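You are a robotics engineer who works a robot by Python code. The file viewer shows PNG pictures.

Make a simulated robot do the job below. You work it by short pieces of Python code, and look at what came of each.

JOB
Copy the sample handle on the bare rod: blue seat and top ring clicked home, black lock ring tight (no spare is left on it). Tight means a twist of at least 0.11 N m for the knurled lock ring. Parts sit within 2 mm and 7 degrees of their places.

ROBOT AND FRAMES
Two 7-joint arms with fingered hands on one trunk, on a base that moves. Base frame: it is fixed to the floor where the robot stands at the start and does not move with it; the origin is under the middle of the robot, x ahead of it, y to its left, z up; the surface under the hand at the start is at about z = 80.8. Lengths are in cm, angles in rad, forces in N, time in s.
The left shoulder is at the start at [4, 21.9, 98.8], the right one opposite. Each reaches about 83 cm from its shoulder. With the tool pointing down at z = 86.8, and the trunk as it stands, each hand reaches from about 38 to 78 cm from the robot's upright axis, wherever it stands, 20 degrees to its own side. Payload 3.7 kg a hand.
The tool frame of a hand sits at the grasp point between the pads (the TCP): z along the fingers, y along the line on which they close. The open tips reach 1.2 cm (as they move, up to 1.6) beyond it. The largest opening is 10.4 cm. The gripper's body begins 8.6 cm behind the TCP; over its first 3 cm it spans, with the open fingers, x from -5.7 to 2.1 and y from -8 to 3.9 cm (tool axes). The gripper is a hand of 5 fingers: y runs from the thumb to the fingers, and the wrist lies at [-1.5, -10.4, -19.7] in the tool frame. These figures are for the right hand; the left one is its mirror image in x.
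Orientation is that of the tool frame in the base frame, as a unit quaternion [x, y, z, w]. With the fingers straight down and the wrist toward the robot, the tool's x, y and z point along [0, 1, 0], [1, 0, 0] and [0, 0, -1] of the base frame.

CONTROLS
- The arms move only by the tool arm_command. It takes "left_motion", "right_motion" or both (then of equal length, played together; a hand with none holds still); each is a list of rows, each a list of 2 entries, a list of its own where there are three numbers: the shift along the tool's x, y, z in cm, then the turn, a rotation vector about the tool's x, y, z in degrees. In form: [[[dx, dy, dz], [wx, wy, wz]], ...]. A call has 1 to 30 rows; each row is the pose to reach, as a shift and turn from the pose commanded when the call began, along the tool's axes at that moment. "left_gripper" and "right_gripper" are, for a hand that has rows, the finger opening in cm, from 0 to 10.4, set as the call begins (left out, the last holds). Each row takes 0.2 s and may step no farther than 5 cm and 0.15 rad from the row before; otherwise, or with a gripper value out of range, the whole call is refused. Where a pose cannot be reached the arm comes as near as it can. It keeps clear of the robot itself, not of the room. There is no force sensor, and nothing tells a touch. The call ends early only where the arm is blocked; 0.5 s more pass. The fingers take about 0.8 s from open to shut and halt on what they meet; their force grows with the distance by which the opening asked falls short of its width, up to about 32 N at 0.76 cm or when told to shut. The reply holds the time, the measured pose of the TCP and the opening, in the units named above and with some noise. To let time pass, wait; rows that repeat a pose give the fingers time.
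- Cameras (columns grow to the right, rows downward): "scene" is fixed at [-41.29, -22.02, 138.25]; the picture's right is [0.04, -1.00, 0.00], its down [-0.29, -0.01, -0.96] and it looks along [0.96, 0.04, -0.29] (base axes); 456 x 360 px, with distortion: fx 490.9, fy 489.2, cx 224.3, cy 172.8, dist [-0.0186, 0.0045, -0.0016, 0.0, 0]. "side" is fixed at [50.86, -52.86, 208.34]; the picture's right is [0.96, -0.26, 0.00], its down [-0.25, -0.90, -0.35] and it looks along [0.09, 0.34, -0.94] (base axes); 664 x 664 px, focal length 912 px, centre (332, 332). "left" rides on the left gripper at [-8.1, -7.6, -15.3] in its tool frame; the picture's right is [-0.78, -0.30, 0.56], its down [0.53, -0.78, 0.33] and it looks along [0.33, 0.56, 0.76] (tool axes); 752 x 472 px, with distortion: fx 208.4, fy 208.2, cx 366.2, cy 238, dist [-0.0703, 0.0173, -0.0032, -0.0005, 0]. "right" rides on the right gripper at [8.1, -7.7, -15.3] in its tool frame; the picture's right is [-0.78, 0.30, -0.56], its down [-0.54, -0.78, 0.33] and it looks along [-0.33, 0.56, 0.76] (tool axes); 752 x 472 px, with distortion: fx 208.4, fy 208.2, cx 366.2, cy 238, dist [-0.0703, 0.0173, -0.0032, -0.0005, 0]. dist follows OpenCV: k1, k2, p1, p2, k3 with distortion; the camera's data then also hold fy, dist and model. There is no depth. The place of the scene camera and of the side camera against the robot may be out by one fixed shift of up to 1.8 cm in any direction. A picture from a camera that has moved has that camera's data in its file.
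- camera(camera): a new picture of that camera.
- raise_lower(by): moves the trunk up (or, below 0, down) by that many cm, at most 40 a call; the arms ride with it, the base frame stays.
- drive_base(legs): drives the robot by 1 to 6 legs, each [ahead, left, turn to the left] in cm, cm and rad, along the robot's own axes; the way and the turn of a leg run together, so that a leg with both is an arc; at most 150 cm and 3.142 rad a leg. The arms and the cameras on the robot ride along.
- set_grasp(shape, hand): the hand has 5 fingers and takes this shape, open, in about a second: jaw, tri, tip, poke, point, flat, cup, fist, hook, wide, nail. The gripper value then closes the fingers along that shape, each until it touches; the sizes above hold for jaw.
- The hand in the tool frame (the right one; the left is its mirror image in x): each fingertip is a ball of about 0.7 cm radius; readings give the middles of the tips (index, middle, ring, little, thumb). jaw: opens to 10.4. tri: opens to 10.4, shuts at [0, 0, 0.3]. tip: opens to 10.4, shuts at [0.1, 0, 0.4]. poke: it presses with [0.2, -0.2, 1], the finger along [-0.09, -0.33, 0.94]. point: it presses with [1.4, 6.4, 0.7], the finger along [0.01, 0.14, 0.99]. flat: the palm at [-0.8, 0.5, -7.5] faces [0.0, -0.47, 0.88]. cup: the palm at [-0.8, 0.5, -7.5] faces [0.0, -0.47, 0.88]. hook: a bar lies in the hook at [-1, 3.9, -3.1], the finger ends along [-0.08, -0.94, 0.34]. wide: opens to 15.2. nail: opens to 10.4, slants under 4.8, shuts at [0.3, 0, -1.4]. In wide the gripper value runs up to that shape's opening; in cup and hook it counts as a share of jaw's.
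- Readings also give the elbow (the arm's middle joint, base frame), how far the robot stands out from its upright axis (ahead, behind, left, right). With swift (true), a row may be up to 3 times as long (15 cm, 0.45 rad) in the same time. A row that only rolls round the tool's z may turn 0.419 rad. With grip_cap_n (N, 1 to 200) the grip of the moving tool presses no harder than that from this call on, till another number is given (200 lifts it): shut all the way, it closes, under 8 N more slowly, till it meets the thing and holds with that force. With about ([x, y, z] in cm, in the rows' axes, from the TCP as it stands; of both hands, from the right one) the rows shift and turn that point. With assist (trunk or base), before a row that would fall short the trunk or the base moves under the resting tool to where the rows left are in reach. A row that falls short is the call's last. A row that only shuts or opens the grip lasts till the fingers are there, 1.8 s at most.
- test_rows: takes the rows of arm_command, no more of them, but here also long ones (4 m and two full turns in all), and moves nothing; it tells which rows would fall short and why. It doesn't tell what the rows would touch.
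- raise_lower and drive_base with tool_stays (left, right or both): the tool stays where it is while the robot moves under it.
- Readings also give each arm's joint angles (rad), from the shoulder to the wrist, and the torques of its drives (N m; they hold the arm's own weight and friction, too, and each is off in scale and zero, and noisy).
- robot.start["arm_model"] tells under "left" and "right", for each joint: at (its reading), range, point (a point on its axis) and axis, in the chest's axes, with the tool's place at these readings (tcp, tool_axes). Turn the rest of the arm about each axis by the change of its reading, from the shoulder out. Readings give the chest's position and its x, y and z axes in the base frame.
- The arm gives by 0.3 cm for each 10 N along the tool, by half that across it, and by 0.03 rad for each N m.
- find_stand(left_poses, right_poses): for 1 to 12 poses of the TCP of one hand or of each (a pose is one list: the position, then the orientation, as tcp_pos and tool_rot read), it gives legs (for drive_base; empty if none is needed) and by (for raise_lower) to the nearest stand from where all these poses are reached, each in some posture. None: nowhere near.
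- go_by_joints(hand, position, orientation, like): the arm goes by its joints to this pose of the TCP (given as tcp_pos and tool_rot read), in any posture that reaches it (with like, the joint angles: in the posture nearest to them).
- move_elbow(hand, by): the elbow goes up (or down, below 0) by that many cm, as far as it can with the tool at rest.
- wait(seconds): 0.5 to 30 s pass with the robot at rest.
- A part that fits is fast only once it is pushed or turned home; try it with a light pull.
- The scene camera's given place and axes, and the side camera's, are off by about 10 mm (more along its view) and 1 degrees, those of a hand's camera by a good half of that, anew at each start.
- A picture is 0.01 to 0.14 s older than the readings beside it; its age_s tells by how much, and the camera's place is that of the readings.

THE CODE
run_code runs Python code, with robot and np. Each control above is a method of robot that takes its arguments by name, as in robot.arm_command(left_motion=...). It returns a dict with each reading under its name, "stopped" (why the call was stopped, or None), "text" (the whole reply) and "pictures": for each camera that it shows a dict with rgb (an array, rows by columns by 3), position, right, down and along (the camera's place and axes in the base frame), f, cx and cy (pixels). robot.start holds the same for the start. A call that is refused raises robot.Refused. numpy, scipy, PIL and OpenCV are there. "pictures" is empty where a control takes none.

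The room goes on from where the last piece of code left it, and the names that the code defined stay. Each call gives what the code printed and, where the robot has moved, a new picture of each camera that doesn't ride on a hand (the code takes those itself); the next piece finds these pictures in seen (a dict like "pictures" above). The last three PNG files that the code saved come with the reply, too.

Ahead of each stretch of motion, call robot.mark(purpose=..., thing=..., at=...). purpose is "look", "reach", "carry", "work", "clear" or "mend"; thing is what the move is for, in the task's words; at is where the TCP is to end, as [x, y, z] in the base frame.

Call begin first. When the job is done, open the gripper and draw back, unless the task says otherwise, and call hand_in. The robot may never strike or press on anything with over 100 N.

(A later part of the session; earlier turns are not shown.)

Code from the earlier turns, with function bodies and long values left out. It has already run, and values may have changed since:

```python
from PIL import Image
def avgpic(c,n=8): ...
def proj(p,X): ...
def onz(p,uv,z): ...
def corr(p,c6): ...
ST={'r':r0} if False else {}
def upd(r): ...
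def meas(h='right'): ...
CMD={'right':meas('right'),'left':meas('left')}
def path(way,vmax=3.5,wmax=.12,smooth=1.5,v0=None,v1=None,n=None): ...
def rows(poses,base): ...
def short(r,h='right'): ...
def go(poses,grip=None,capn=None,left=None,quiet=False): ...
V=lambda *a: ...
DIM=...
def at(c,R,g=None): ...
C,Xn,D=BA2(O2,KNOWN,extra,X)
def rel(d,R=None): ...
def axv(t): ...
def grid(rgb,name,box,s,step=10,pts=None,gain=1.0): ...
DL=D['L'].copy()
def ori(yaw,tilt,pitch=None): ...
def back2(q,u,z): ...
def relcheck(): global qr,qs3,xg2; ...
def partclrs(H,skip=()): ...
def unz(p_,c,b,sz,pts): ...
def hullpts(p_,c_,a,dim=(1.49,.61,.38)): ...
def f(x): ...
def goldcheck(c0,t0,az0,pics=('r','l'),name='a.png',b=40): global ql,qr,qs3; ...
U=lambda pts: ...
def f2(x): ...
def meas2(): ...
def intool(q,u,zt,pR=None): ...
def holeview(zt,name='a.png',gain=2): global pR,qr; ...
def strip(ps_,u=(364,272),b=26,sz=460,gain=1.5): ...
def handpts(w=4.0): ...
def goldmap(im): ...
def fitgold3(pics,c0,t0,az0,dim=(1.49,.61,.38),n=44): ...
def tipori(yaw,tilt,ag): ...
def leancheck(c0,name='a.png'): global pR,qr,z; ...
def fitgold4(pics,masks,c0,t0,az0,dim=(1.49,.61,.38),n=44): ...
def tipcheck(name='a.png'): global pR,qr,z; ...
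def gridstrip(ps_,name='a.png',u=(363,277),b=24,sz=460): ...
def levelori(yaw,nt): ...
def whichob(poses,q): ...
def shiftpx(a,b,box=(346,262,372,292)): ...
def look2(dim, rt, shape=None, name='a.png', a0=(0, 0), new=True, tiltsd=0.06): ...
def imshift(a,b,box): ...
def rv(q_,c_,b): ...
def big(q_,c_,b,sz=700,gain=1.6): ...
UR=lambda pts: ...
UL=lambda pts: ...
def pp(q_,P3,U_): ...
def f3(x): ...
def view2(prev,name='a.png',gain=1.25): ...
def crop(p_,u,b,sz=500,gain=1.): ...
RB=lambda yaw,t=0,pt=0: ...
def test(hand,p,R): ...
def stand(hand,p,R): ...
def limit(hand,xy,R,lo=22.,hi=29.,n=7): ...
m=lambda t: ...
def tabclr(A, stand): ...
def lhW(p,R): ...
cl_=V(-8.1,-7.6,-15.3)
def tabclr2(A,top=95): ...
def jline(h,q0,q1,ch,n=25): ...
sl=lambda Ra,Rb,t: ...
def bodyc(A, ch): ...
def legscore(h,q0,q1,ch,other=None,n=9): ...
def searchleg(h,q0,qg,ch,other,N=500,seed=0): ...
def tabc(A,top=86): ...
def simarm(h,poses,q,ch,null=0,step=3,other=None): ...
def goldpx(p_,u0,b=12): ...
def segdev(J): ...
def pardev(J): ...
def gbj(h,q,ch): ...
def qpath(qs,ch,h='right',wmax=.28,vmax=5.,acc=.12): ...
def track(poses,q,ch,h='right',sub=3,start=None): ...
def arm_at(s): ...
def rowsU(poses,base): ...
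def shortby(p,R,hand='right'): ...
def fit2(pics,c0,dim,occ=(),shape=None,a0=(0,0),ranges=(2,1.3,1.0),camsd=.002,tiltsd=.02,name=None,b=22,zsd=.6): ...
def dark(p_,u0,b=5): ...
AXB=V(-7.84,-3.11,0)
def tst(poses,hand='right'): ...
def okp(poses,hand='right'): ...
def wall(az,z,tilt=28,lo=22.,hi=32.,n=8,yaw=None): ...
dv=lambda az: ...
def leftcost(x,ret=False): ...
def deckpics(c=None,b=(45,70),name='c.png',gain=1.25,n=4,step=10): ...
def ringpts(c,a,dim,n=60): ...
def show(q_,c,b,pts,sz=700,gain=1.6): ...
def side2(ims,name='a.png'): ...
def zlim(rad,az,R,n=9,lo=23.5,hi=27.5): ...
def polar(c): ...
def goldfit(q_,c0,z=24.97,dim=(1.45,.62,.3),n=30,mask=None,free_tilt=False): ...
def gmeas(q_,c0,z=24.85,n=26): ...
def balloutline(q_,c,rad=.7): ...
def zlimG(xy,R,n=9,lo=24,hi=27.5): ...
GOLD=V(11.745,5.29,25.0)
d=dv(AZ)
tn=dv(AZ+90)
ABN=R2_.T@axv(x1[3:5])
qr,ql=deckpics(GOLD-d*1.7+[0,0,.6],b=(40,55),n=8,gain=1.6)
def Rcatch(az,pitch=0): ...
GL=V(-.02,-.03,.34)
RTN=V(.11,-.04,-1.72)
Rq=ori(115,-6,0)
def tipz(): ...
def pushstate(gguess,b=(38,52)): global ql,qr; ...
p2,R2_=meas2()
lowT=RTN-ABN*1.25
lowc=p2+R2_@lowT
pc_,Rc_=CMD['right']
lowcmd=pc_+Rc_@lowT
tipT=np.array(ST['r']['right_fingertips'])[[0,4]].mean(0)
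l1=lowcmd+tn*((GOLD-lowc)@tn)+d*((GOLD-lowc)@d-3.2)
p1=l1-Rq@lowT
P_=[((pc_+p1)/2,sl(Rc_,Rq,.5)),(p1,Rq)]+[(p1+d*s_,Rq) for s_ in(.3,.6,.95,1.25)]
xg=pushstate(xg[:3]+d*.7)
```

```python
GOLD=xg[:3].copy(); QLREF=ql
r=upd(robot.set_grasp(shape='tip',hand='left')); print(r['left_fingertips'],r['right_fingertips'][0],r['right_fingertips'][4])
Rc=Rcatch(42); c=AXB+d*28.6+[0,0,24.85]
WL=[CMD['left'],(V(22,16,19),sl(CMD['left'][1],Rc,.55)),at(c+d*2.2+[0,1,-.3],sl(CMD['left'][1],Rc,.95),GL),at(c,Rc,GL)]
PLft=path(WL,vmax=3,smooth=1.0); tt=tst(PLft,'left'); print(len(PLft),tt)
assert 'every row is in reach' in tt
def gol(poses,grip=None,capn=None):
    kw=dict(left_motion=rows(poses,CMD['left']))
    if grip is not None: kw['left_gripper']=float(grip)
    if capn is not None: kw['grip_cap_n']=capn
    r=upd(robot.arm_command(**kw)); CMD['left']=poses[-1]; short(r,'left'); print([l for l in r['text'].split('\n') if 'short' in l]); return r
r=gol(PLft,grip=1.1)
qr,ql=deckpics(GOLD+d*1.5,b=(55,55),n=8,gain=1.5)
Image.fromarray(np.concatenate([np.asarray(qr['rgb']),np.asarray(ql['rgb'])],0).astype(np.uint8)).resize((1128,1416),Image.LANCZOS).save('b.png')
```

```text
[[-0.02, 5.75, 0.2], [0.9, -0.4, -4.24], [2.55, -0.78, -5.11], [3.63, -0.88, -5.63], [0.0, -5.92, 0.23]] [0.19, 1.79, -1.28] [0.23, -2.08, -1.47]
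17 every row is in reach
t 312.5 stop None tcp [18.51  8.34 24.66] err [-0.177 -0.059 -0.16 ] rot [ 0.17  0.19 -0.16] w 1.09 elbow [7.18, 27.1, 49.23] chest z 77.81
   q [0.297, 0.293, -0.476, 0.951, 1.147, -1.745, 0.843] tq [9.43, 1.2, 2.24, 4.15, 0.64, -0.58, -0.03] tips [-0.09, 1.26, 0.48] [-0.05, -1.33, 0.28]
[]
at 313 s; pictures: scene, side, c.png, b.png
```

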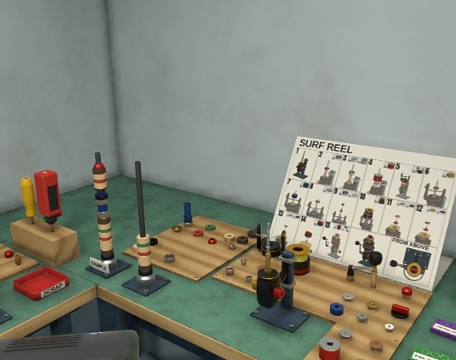

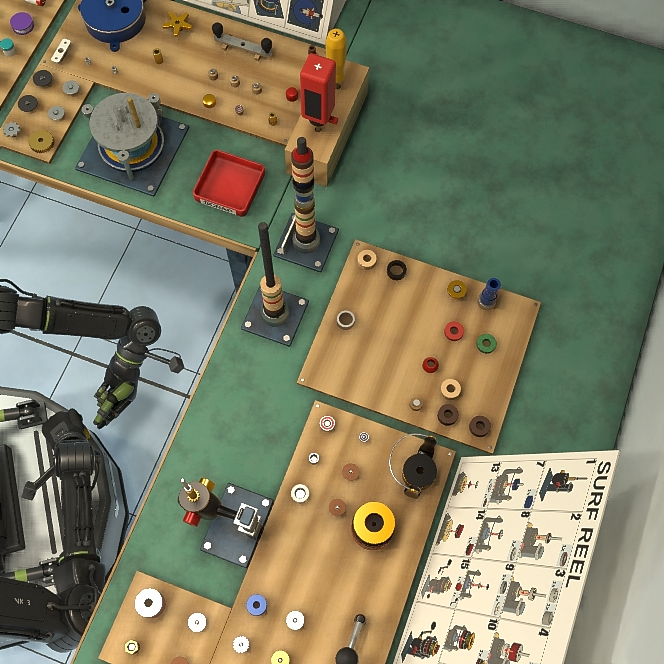

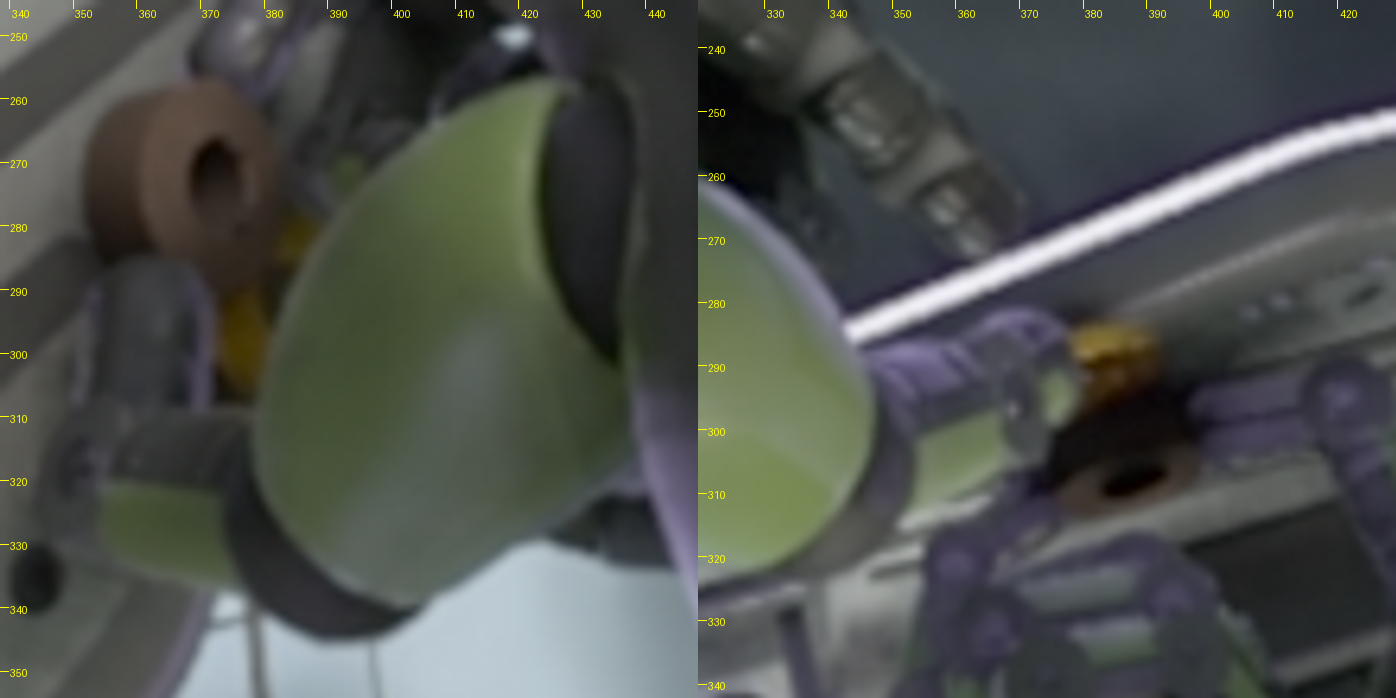

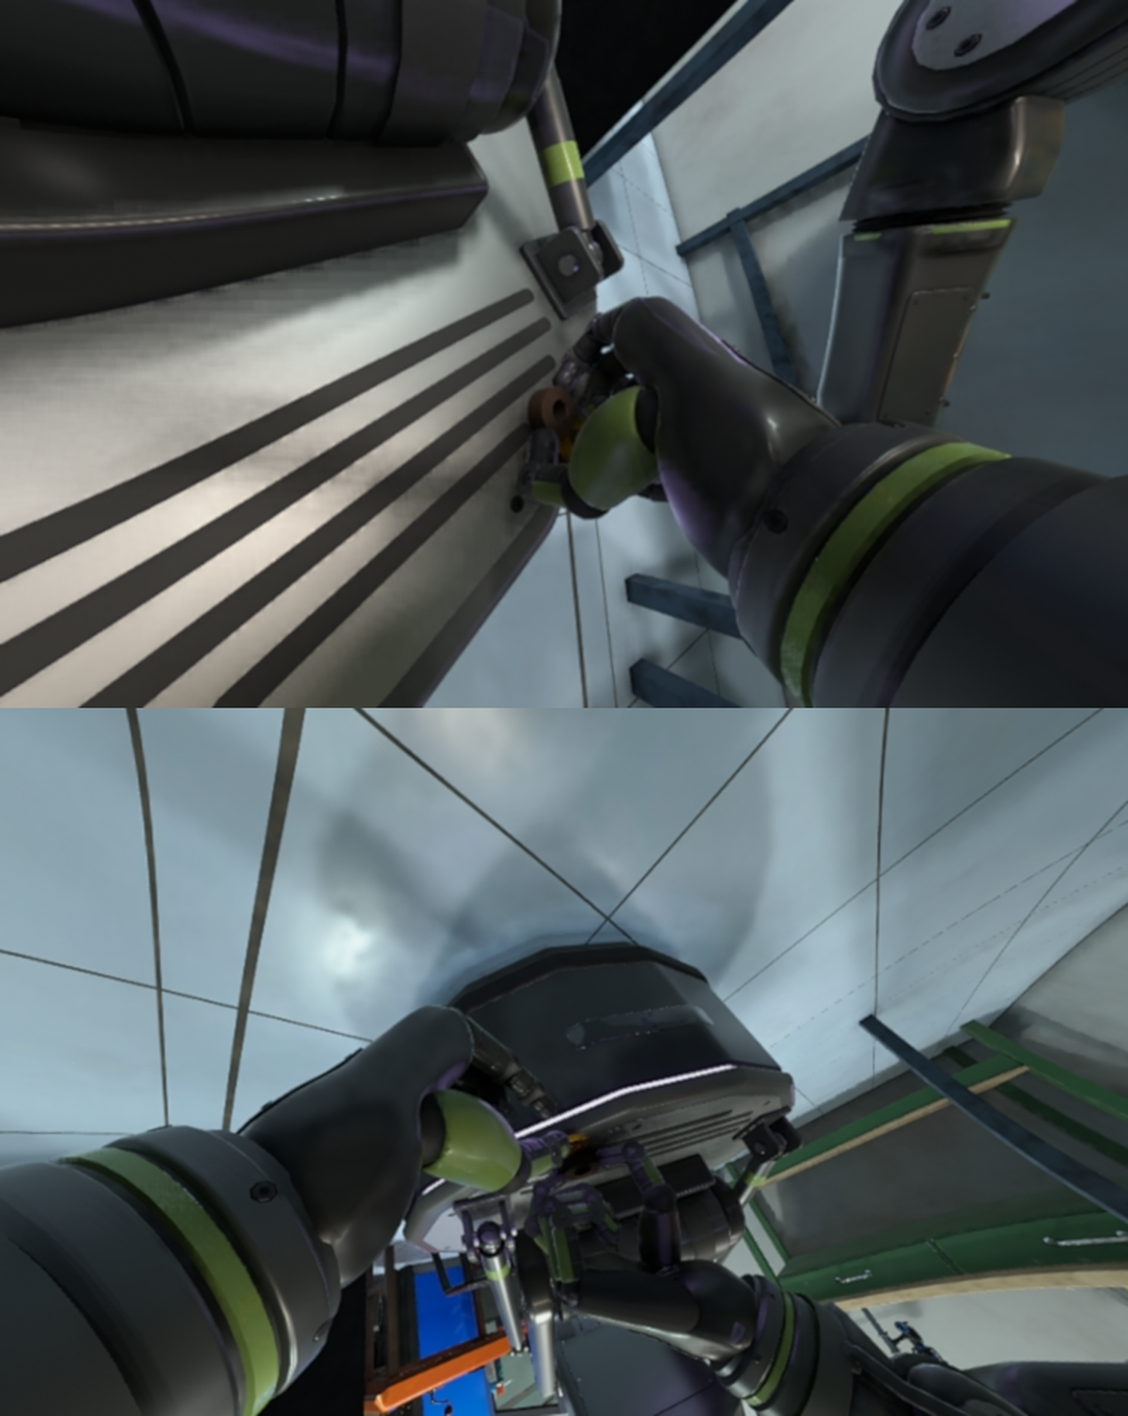

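```python
ql=corr(avgpic('left',16),C['left']+DL)
def ltips():
    pc_=robot.camera(camera='left')['pictures']['left']; p,R=meas('left'); t=np.array(ST['r']['left_fingertips'])[[0,4]]
    return t@R.T+p, np.array(pc_['position']), p+R@cl_
tl_,camp,camk=ltips(); print(tl_,[polar(t) for t in tl_],camp,camk, meas('left')[1].T@(camp-meas('left')[0]))
LMK=onz(QLREF,[(445.7,109.6),(433.6,109),(472.3,179.6),(480.5,80),(498,74.5),(456,181),(449.5,77)],24.8); print(np.round(LMK,2))
p2,R2_=meas2(); cb=p2+R2_@RTN; ab=R2_@ABN
pts=np.r_[ringpts(GOLD,V(0,0,1.),(1.47,.62,.4)),balloutline(ql,tl_[0]),balloutline(ql,tl_[1]),LMK]
a=show(ql,GOLD+d*.8,36,pts,gain=1.6); b=show(ql,GOLD+d*.8,36,None,gain=1.6); side2([a,b],'b.png')
grid(ql['rgb'],'a.png',(380,230,540,320),8,step=10,gain=1.6,pts=proj(ql,LMK));
```

```text
[[18.208  7.957 23.4  ]
 [18.339  8.112 25.99 ]] [(28.3, 23.0), (28.48, 23.2)] [35.48 12.52 32.19] [35.337 12.487 32.217] [ -8.171  -7.573 -15.428]
[[ 14.76   1.31  24.8 ]
 [ 15.81   2.08  24.8 ]
 [ 11.2    9.83  24.8 ]
 [ 12.16  -9.67  24.8 ]
 [ 10.02 -14.1   24.8 ]
 [ 12.3   10.69  24.8 ]
 [ 15.77  -6.95  24.8 ]]
at 313 s; pictures: b.png, a.png
```

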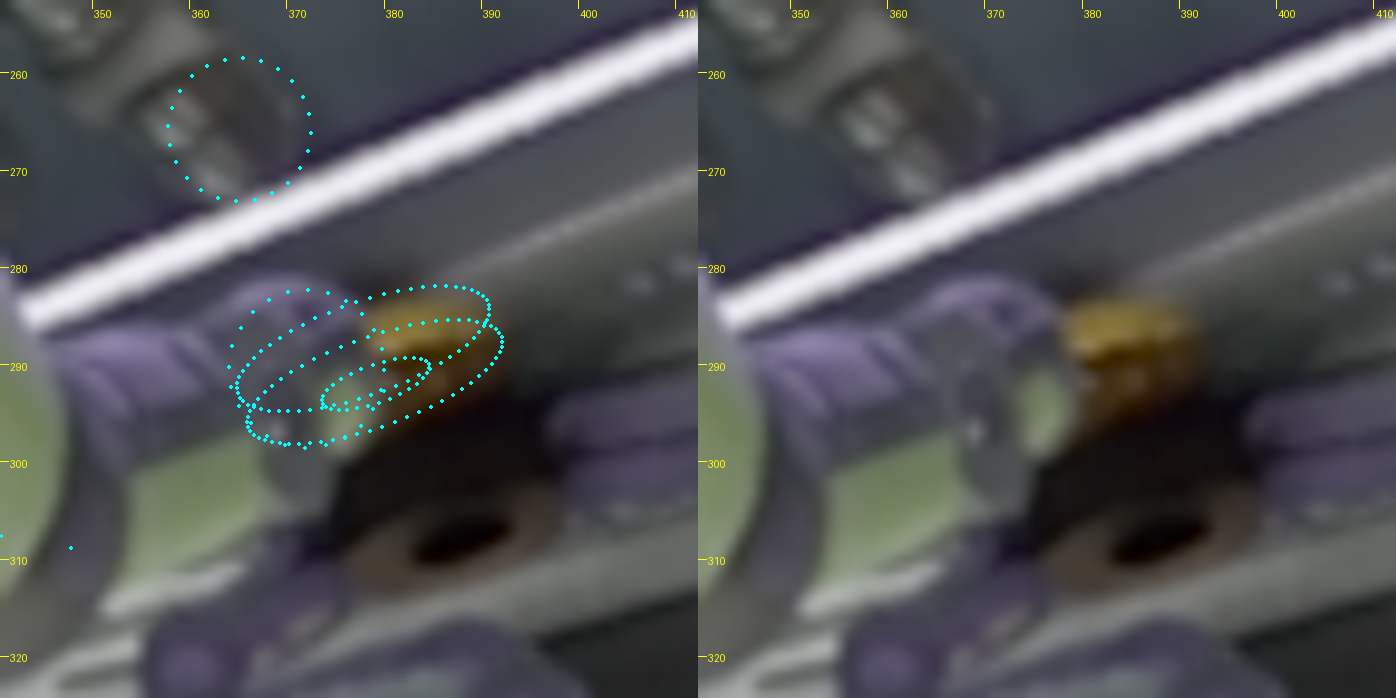

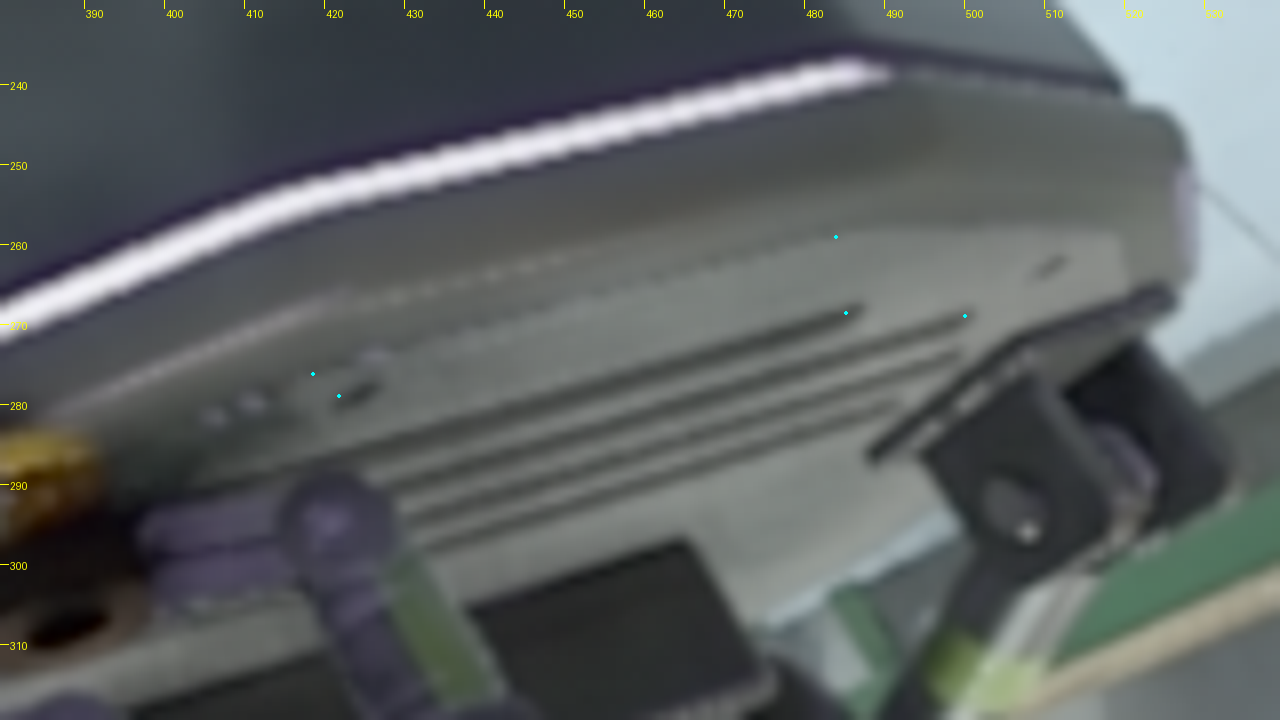

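```python
pl0,Rl0=CMD['left']
P_=[(pl0+[0,0,z_]-d*s_,Rl0) for z_,s_ in((.2,.35),(.36,.7),(.42,.95),(.42,1.1))]; print(tst(P_,'left'))
r=gol(P_)
def catchview(g,n=16,b=36):
    global ql,qr,tl_
    ql=corr(avgpic('left',n),C['left']+DL); qr=corr(avgpic('right',6),C['right']); tl_,camp,camk=ltips(); print('left tips',np.round(tl_,2),[polar(t) for t in tl_],'cam-kin',np.round(camp-camk,2))
    pts=np.r_[ringpts(g,V(0,0,1.),(1.47,.62,.4)),balloutline(ql,tl_[0]),balloutline(ql,tl_[1]),LMK[:1]]
    side2([show(ql,GOLD+d*1.5,b,pts,gain=1.6),show(ql,GOLD+d*1.5,b,None,gain=1.6)],'b.png')
    show(qr,g,36,ringpts(g,V(0,0,1.),(1.47,.62,.4)),gain=1.6); print('screw off px',np.round(dark(ql,proj(ql,LMK[0])[0]+[2,0],4)-proj(ql,LMK[0])[0],1))
catchview(GOLD)
```

```text
every row is in reach
t 313.5 stop None tcp [17.67  7.96 25.08] err [-0.006 -0.006 -0.16 ] rot [ 0.07  0.15 -0.27] w 1.09 elbow [5.66, 27.61, 48.78] chest z 77.81
   q [0.258, 0.305, -0.471, 1.026, 1.152, -1.752, 0.878] tq [8.34, 2.06, 2.31, 3.94, 0.69, -0.64, -0.06] tips [-0.09, 1.26, 0.48] [-0.05, -1.33, 0.28]
[]
left tips [[17.37  7.57 23.82]
 [17.5   7.73 26.41]] [(27.38, 23.0), (27.56, 23.2)] cam-kin [ 0.02 -0.09  0.14]
screw off px [3.6 0.7]
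at 314 s; pictures: scene, side, b.png, a.png
```

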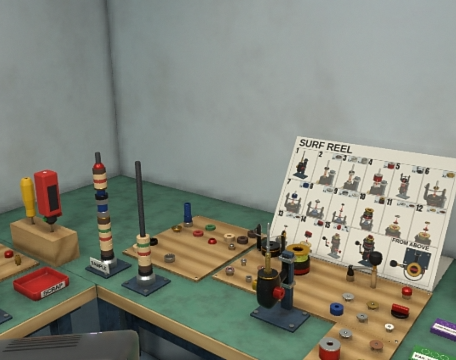

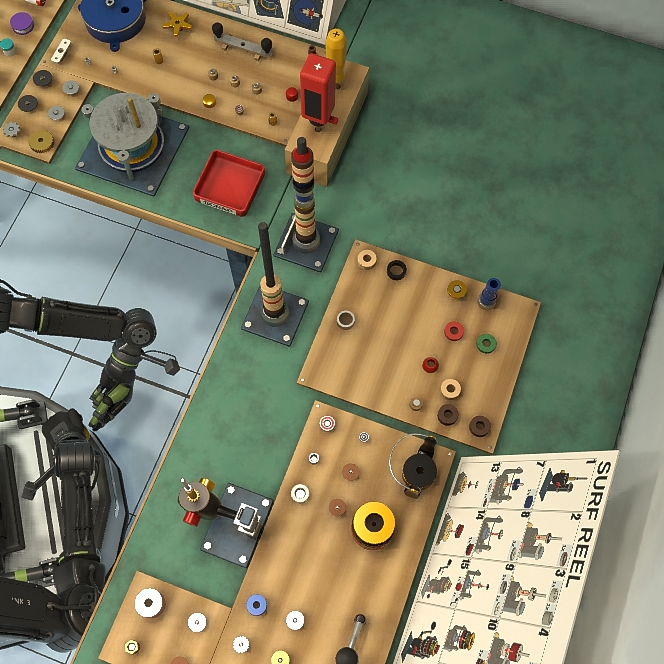

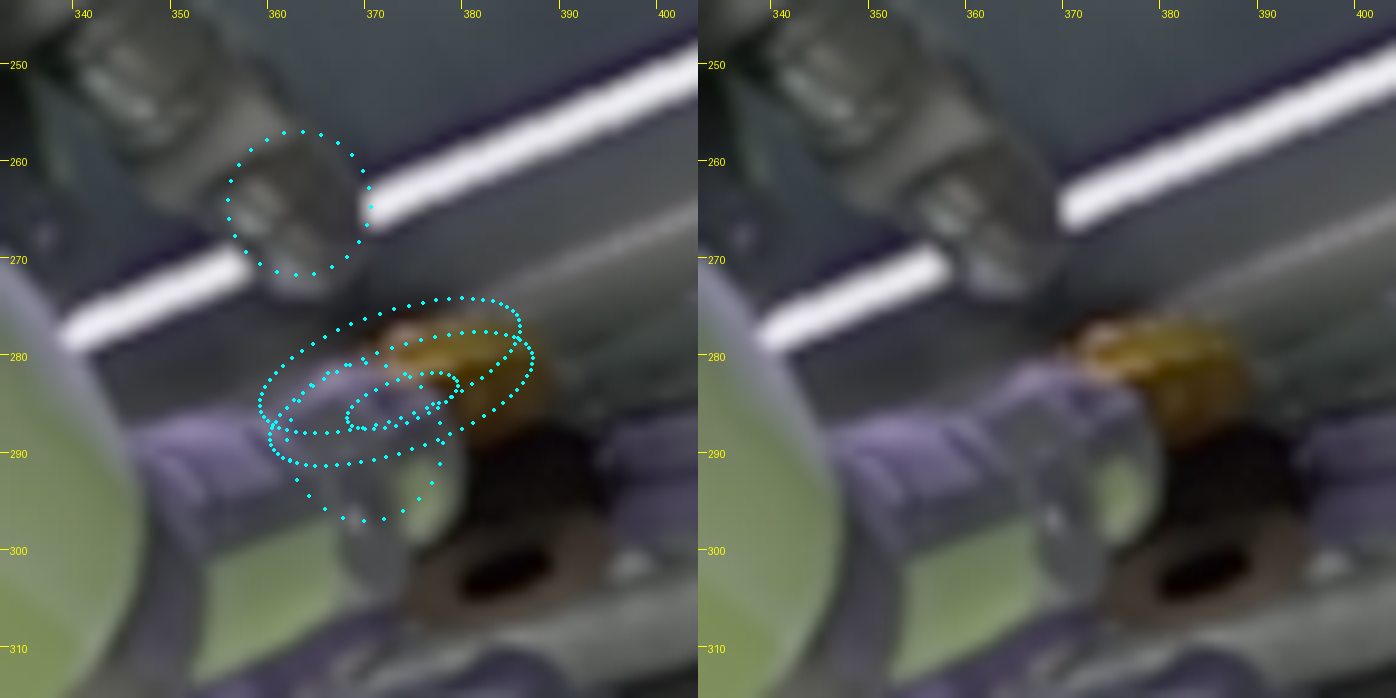

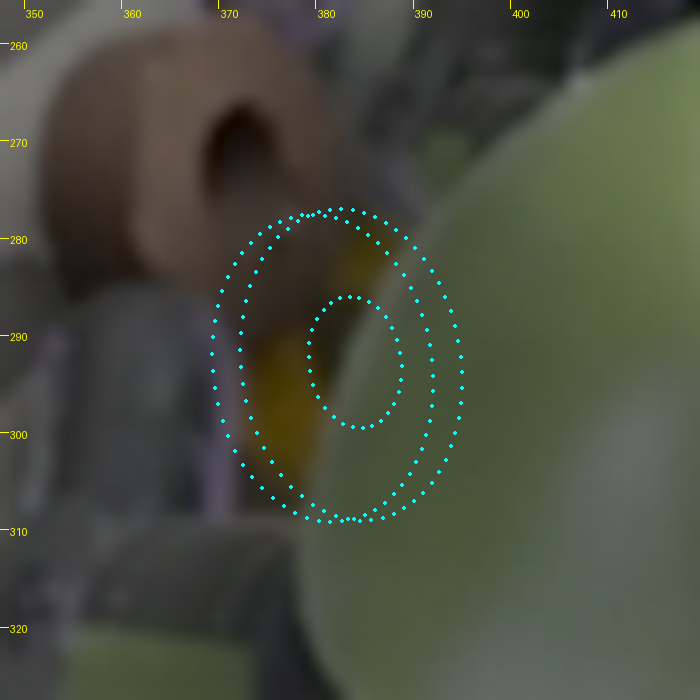

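```python
pl0,Rl0=CMD['left']; P_=[(pl0-tn*.17-d*.12+[0,0,-.02],Rl0)]; print(tst(P_,'left'))
r=gol(P_); tl_,_,_=ltips(); print(np.round(tl_,2),[polar(t) for t in tl_])
P_=[rel(d*.5-tn*.1),rel(d*1.75-tn*.15)]; tt=tst(P_); print(tt)
catchview(GOLD)
```

```text
every row is in reach
t 313.8 stop None tcp [17.67  7.98 25.07] err [ 0.038  0.218 -0.15 ] rot [-0.01  0.18 -0.09] w 1.09 elbow [5.66, 27.61, 48.78] chest z 77.81
   q [0.258, 0.305, -0.471, 1.025, 1.152, -1.752, 0.876] tq [9.37, 2.35, 2.6, 4.01, 0.7, -0.57, -0.12] tips [-0.09, 1.26, 0.48] [-0.05, -1.33, 0.28]
[]
[[17.37  7.59 23.81]
 [17.5   7.76 26.4 ]] [(27.39, 23.0), (27.57, 23.2)]
every row is in reach
left tips [[17.37  7.59 23.81]
 [17.5   7.76 26.4 ]] [(27.39, 23.0), (27.57, 23.2)] cam-kin [ 0.03 -0.14  0.14]
screw off px [3.7 0.7]
at 314 s; pictures: scene, side, b.png, a.png
```

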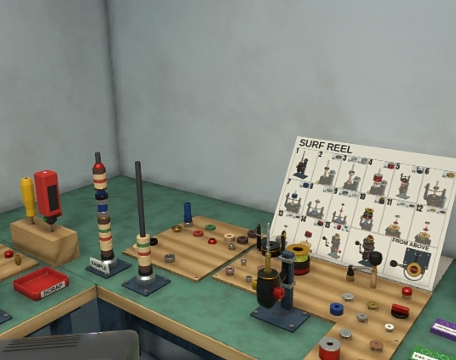

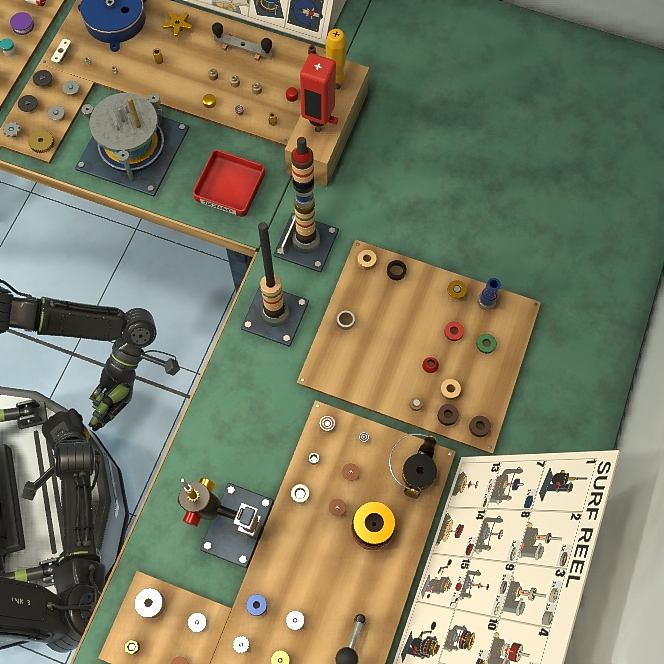

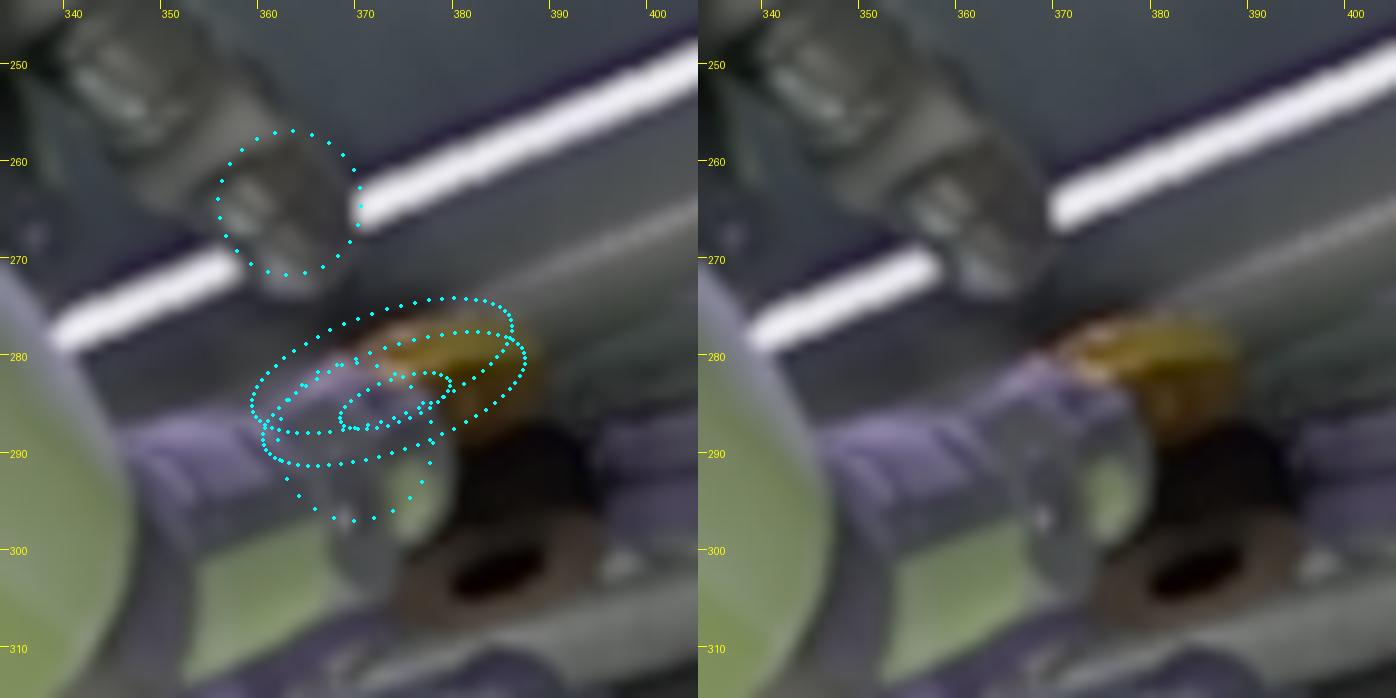

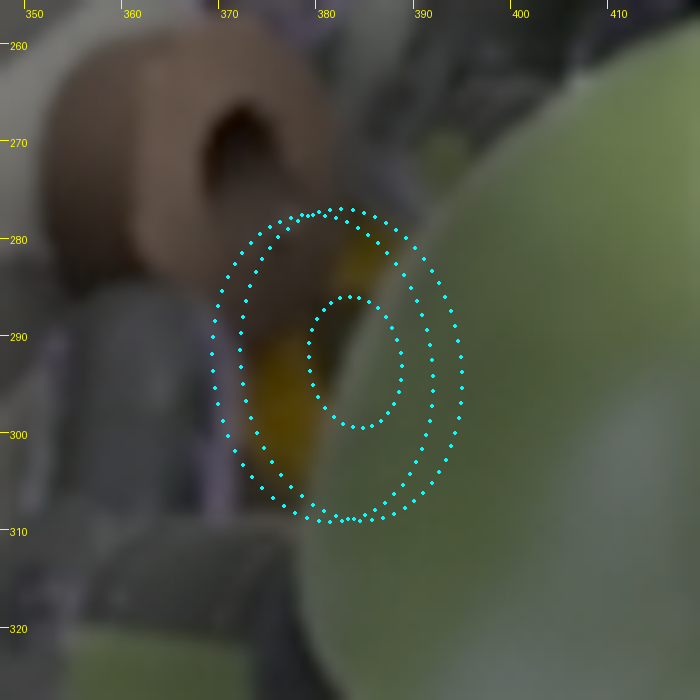

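```python
P_=[rel(d*.5),rel(d*1.8)]; assert okp(P_)
r=go(P_); catchview(GOLD+d*1.8)
```

```text
t 314.6 stop None tcp [14.07  6.27 24.55] err [-0.001  0.006 -0.298] rot [0.24 0.3  0.22] w 2.29 elbow [14.68, -31.26, 52.8] chest z 77.81
   q [0.635, 0.269, -1.648, 1.604, 0.983, -0.745, -0.74] tq [8.73, -3.93, 3.85, 5.35, 0.42, 0.6, -0.05] tips [0.19, 1.79, -1.28] [0.23, -2.08, -1.47]
left tips [[17.38  7.6  23.8 ]
 [17.51  7.76 26.39]] [(27.4, 23.0), (27.58, 23.2)] cam-kin [ 0.04 -0.16  0.14]
screw off px [ 3.4 -0.3]
at 315 s; pictures: scene, side, b.png, a.png
```

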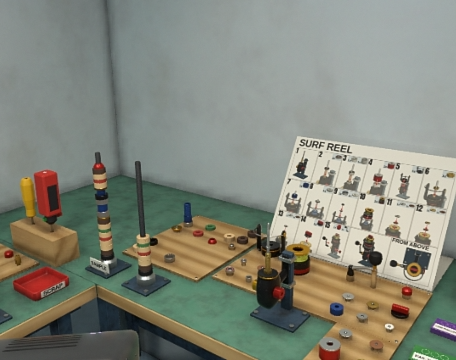

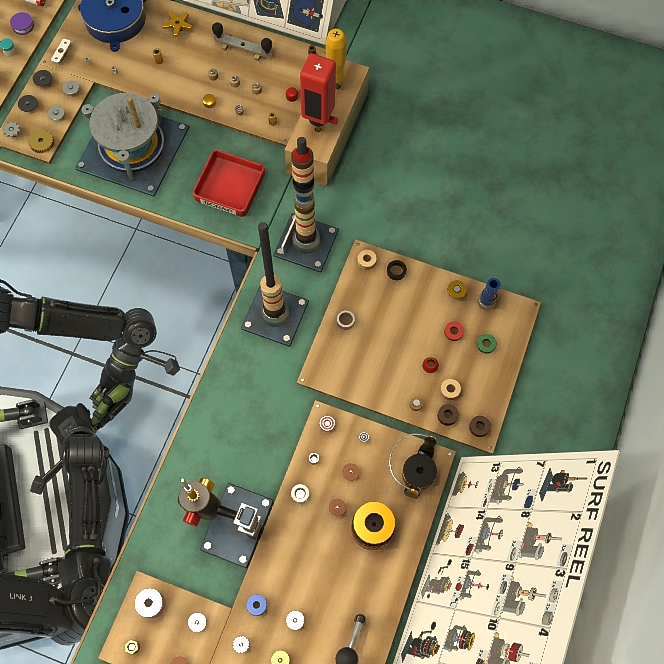

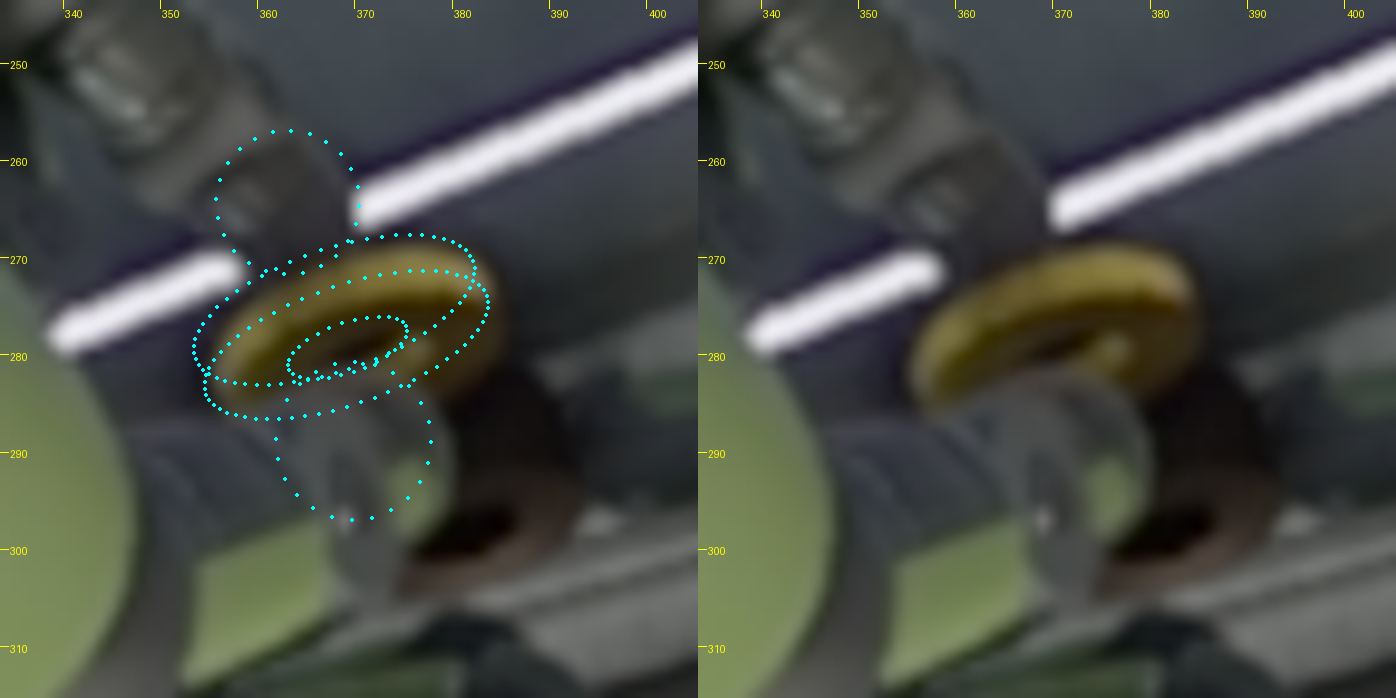

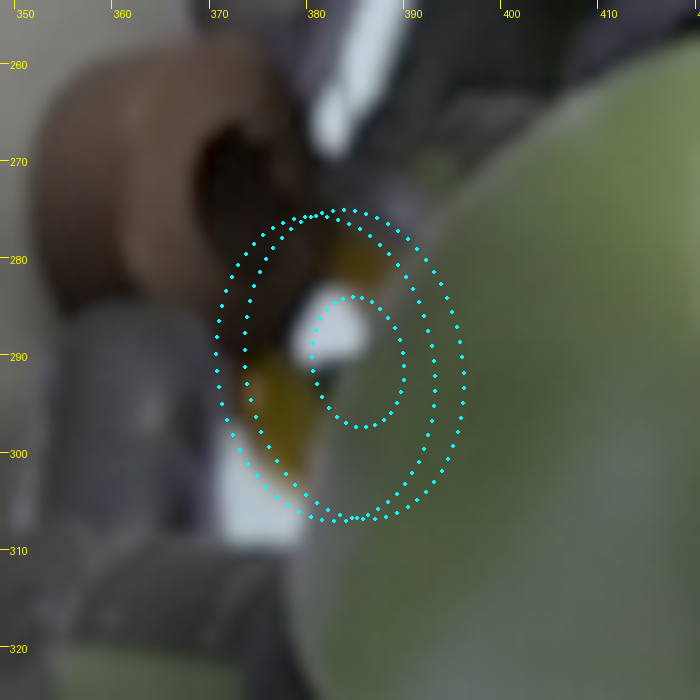

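```python
r=go([rel(d*.2)],quiet=True); print(meas()[0])
r=gol([CMD['left']]*3,grip=0.0,capn=5); t=np.array(r['left_fingertips']); print('gap',np.linalg.norm(t[0]-t[4]))
if np.linalg.norm(t[0]-t[4])>1.9:
    r=upd(robot.wait(seconds=.5)); t=np.array(r['left_fingertips']); print('gap',np.linalg.norm(t[0]-t[4]),t[0],t[4])
print(r['right_fingertips'][0],r['right_fingertips'][4])
catchview(GOLD+d*2.0+[0,0,.25])
```

```text
[14.03  6.28 24.5 ]
t 317.7 stop None tcp [17.68  7.99 25.06] err [ 0.048  0.228 -0.16 ] rot [-0.01  0.18 -0.24] w 0.0 elbow [5.66, 27.61, 48.78] chest z 77.81
   q [0.258, 0.305, -0.471, 1.025, 1.152, -1.752, 0.876] tq [8.18, 1.67, 1.98, 4.14, 0.74, -0.65, 0.01] tips [-0.06, 0.49, 0.45] [-0.04, -0.86, 0.26]
[]
gap 1.363451502621197
[0.19, 1.79, -1.28] [0.23, -2.08, -1.47]
left tips [[17.38  7.65 24.57]
 [17.52  7.79 25.92]] [(27.42, 23.1), (27.6, 23.3)] cam-kin [ 0.02 -0.11  0.14]
screw off px [ 2.1 -0.8]
at 318 s; pictures: scene, side, b.png, a.png
```

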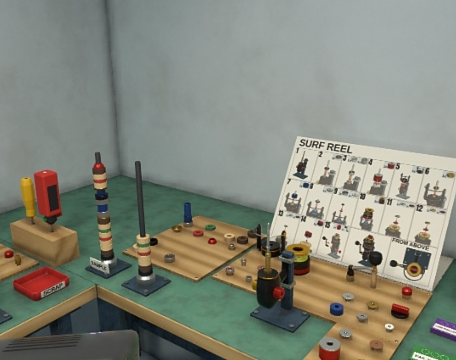

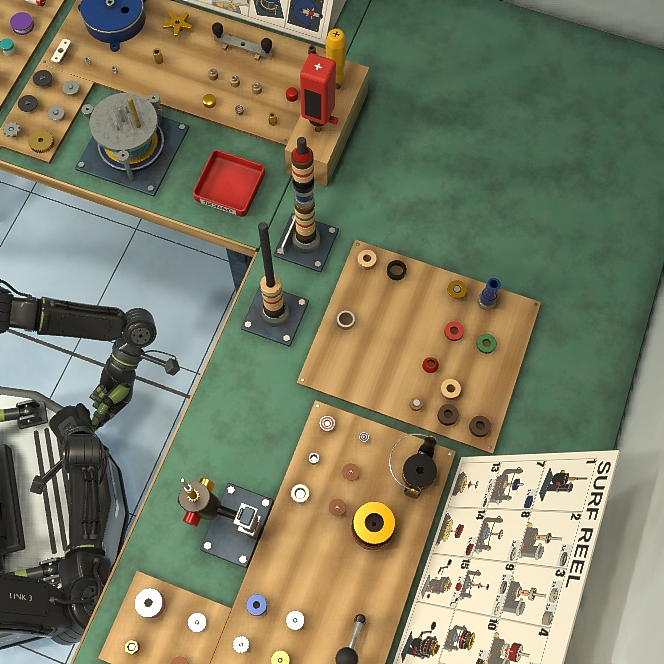

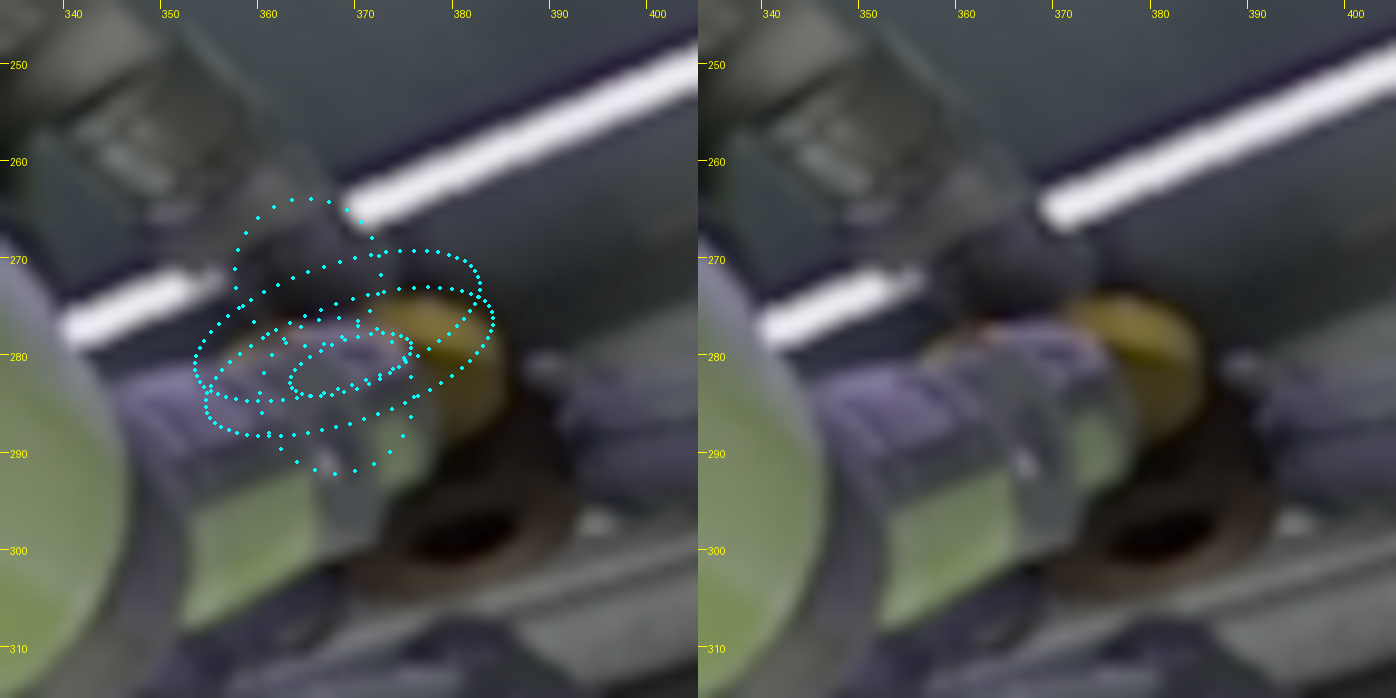

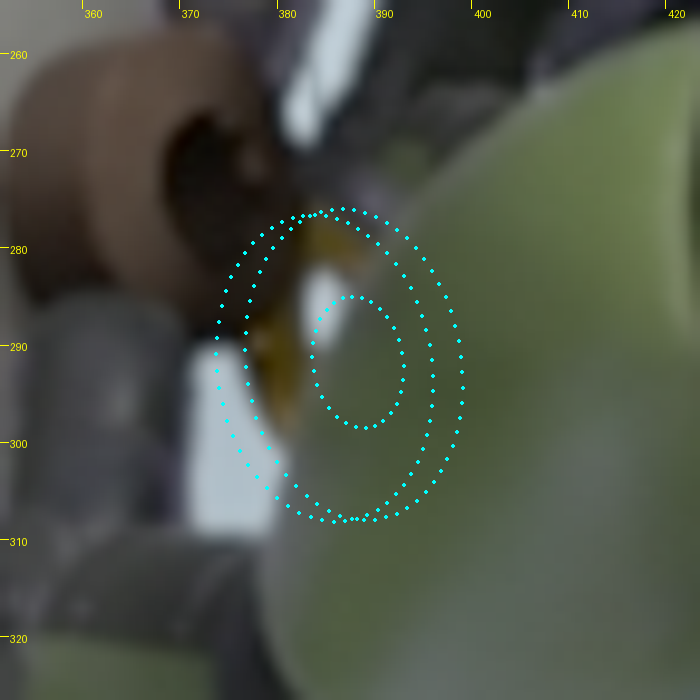

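```python
la_=ql; pl0,Rl0=CMD['left']; pr0,Rr0=CMD['right']; Rr1=ori(95,-4,0)
n=9
PR=path([(pr0,Rr0),(pr0-d*1.5+[0,-.5,2.0],Rr0),(pr0+[-1,-6,5],Rr1)],vmax=2,smooth=.8,n=n)
PLft=[(pl0+[0,0,z_]-d*s_,Rl0) for z_,s_ in((0.05,0),(.2,0),(.6,0),(1.2,0),(1.9,.2),(2.5,.9),(2.9,1.8),(3.1,2.5),(3.2,2.8))]
tt=robot.test_rows(left_motion=rows(PLft,CMD['left']),right_motion=rows(PR,CMD['right']))['text']; print(tt[:200]); assert 'every row is in reach' in tt
robot.mark(purpose='mend',thing='gold ring',at=np.round(PLft[-1][0],1).tolist())
r=go(PR,left=PLft); print(r['left_fingertips'][0],r['left_fingertips'][4])
tl_,_,_=ltips(); qr,ql=deckpics(tl_.mean(0)-d*1.0,b=(36,36),n=10,gain=1.6)
side2([crop(la_,(371,282),26,600,1.8),crop(ql,(371,282),26,600,1.8)],'b.png')
```

```text
every row is in reach
left fingertips at the last pose, as now bent (base frame): [[14.9, 6.5, 27.8], [18.6, 11.2, 28.6], [18.1, 12.9, 29.0], [17.8, 14.1, 29.0], [14.9, 6.6, 29.2]]
right fingertips at
t 319.8 stop None tcp [13.03  0.33 29.63] err [-0.225 -0.013 -0.218] rot [-0.07  0.09  0.05] w 2.29 elbow [9.54, -38.73, 52.73] chest z 77.81
   q [0.485, 0.522, -1.491, 1.99, 0.611, -0.871, -0.255] tq [6.74, -0.75, 3.3, 6.44, 0.06, 0.51, 0.03] tips [0.19, 1.79, -1.28] [0.23, -2.08, -1.47]
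[-0.06, 0.49, 0.45] [-0.04, -0.86, 0.26]
at 320 s; pictures: scene, side, c.png, b.png
```

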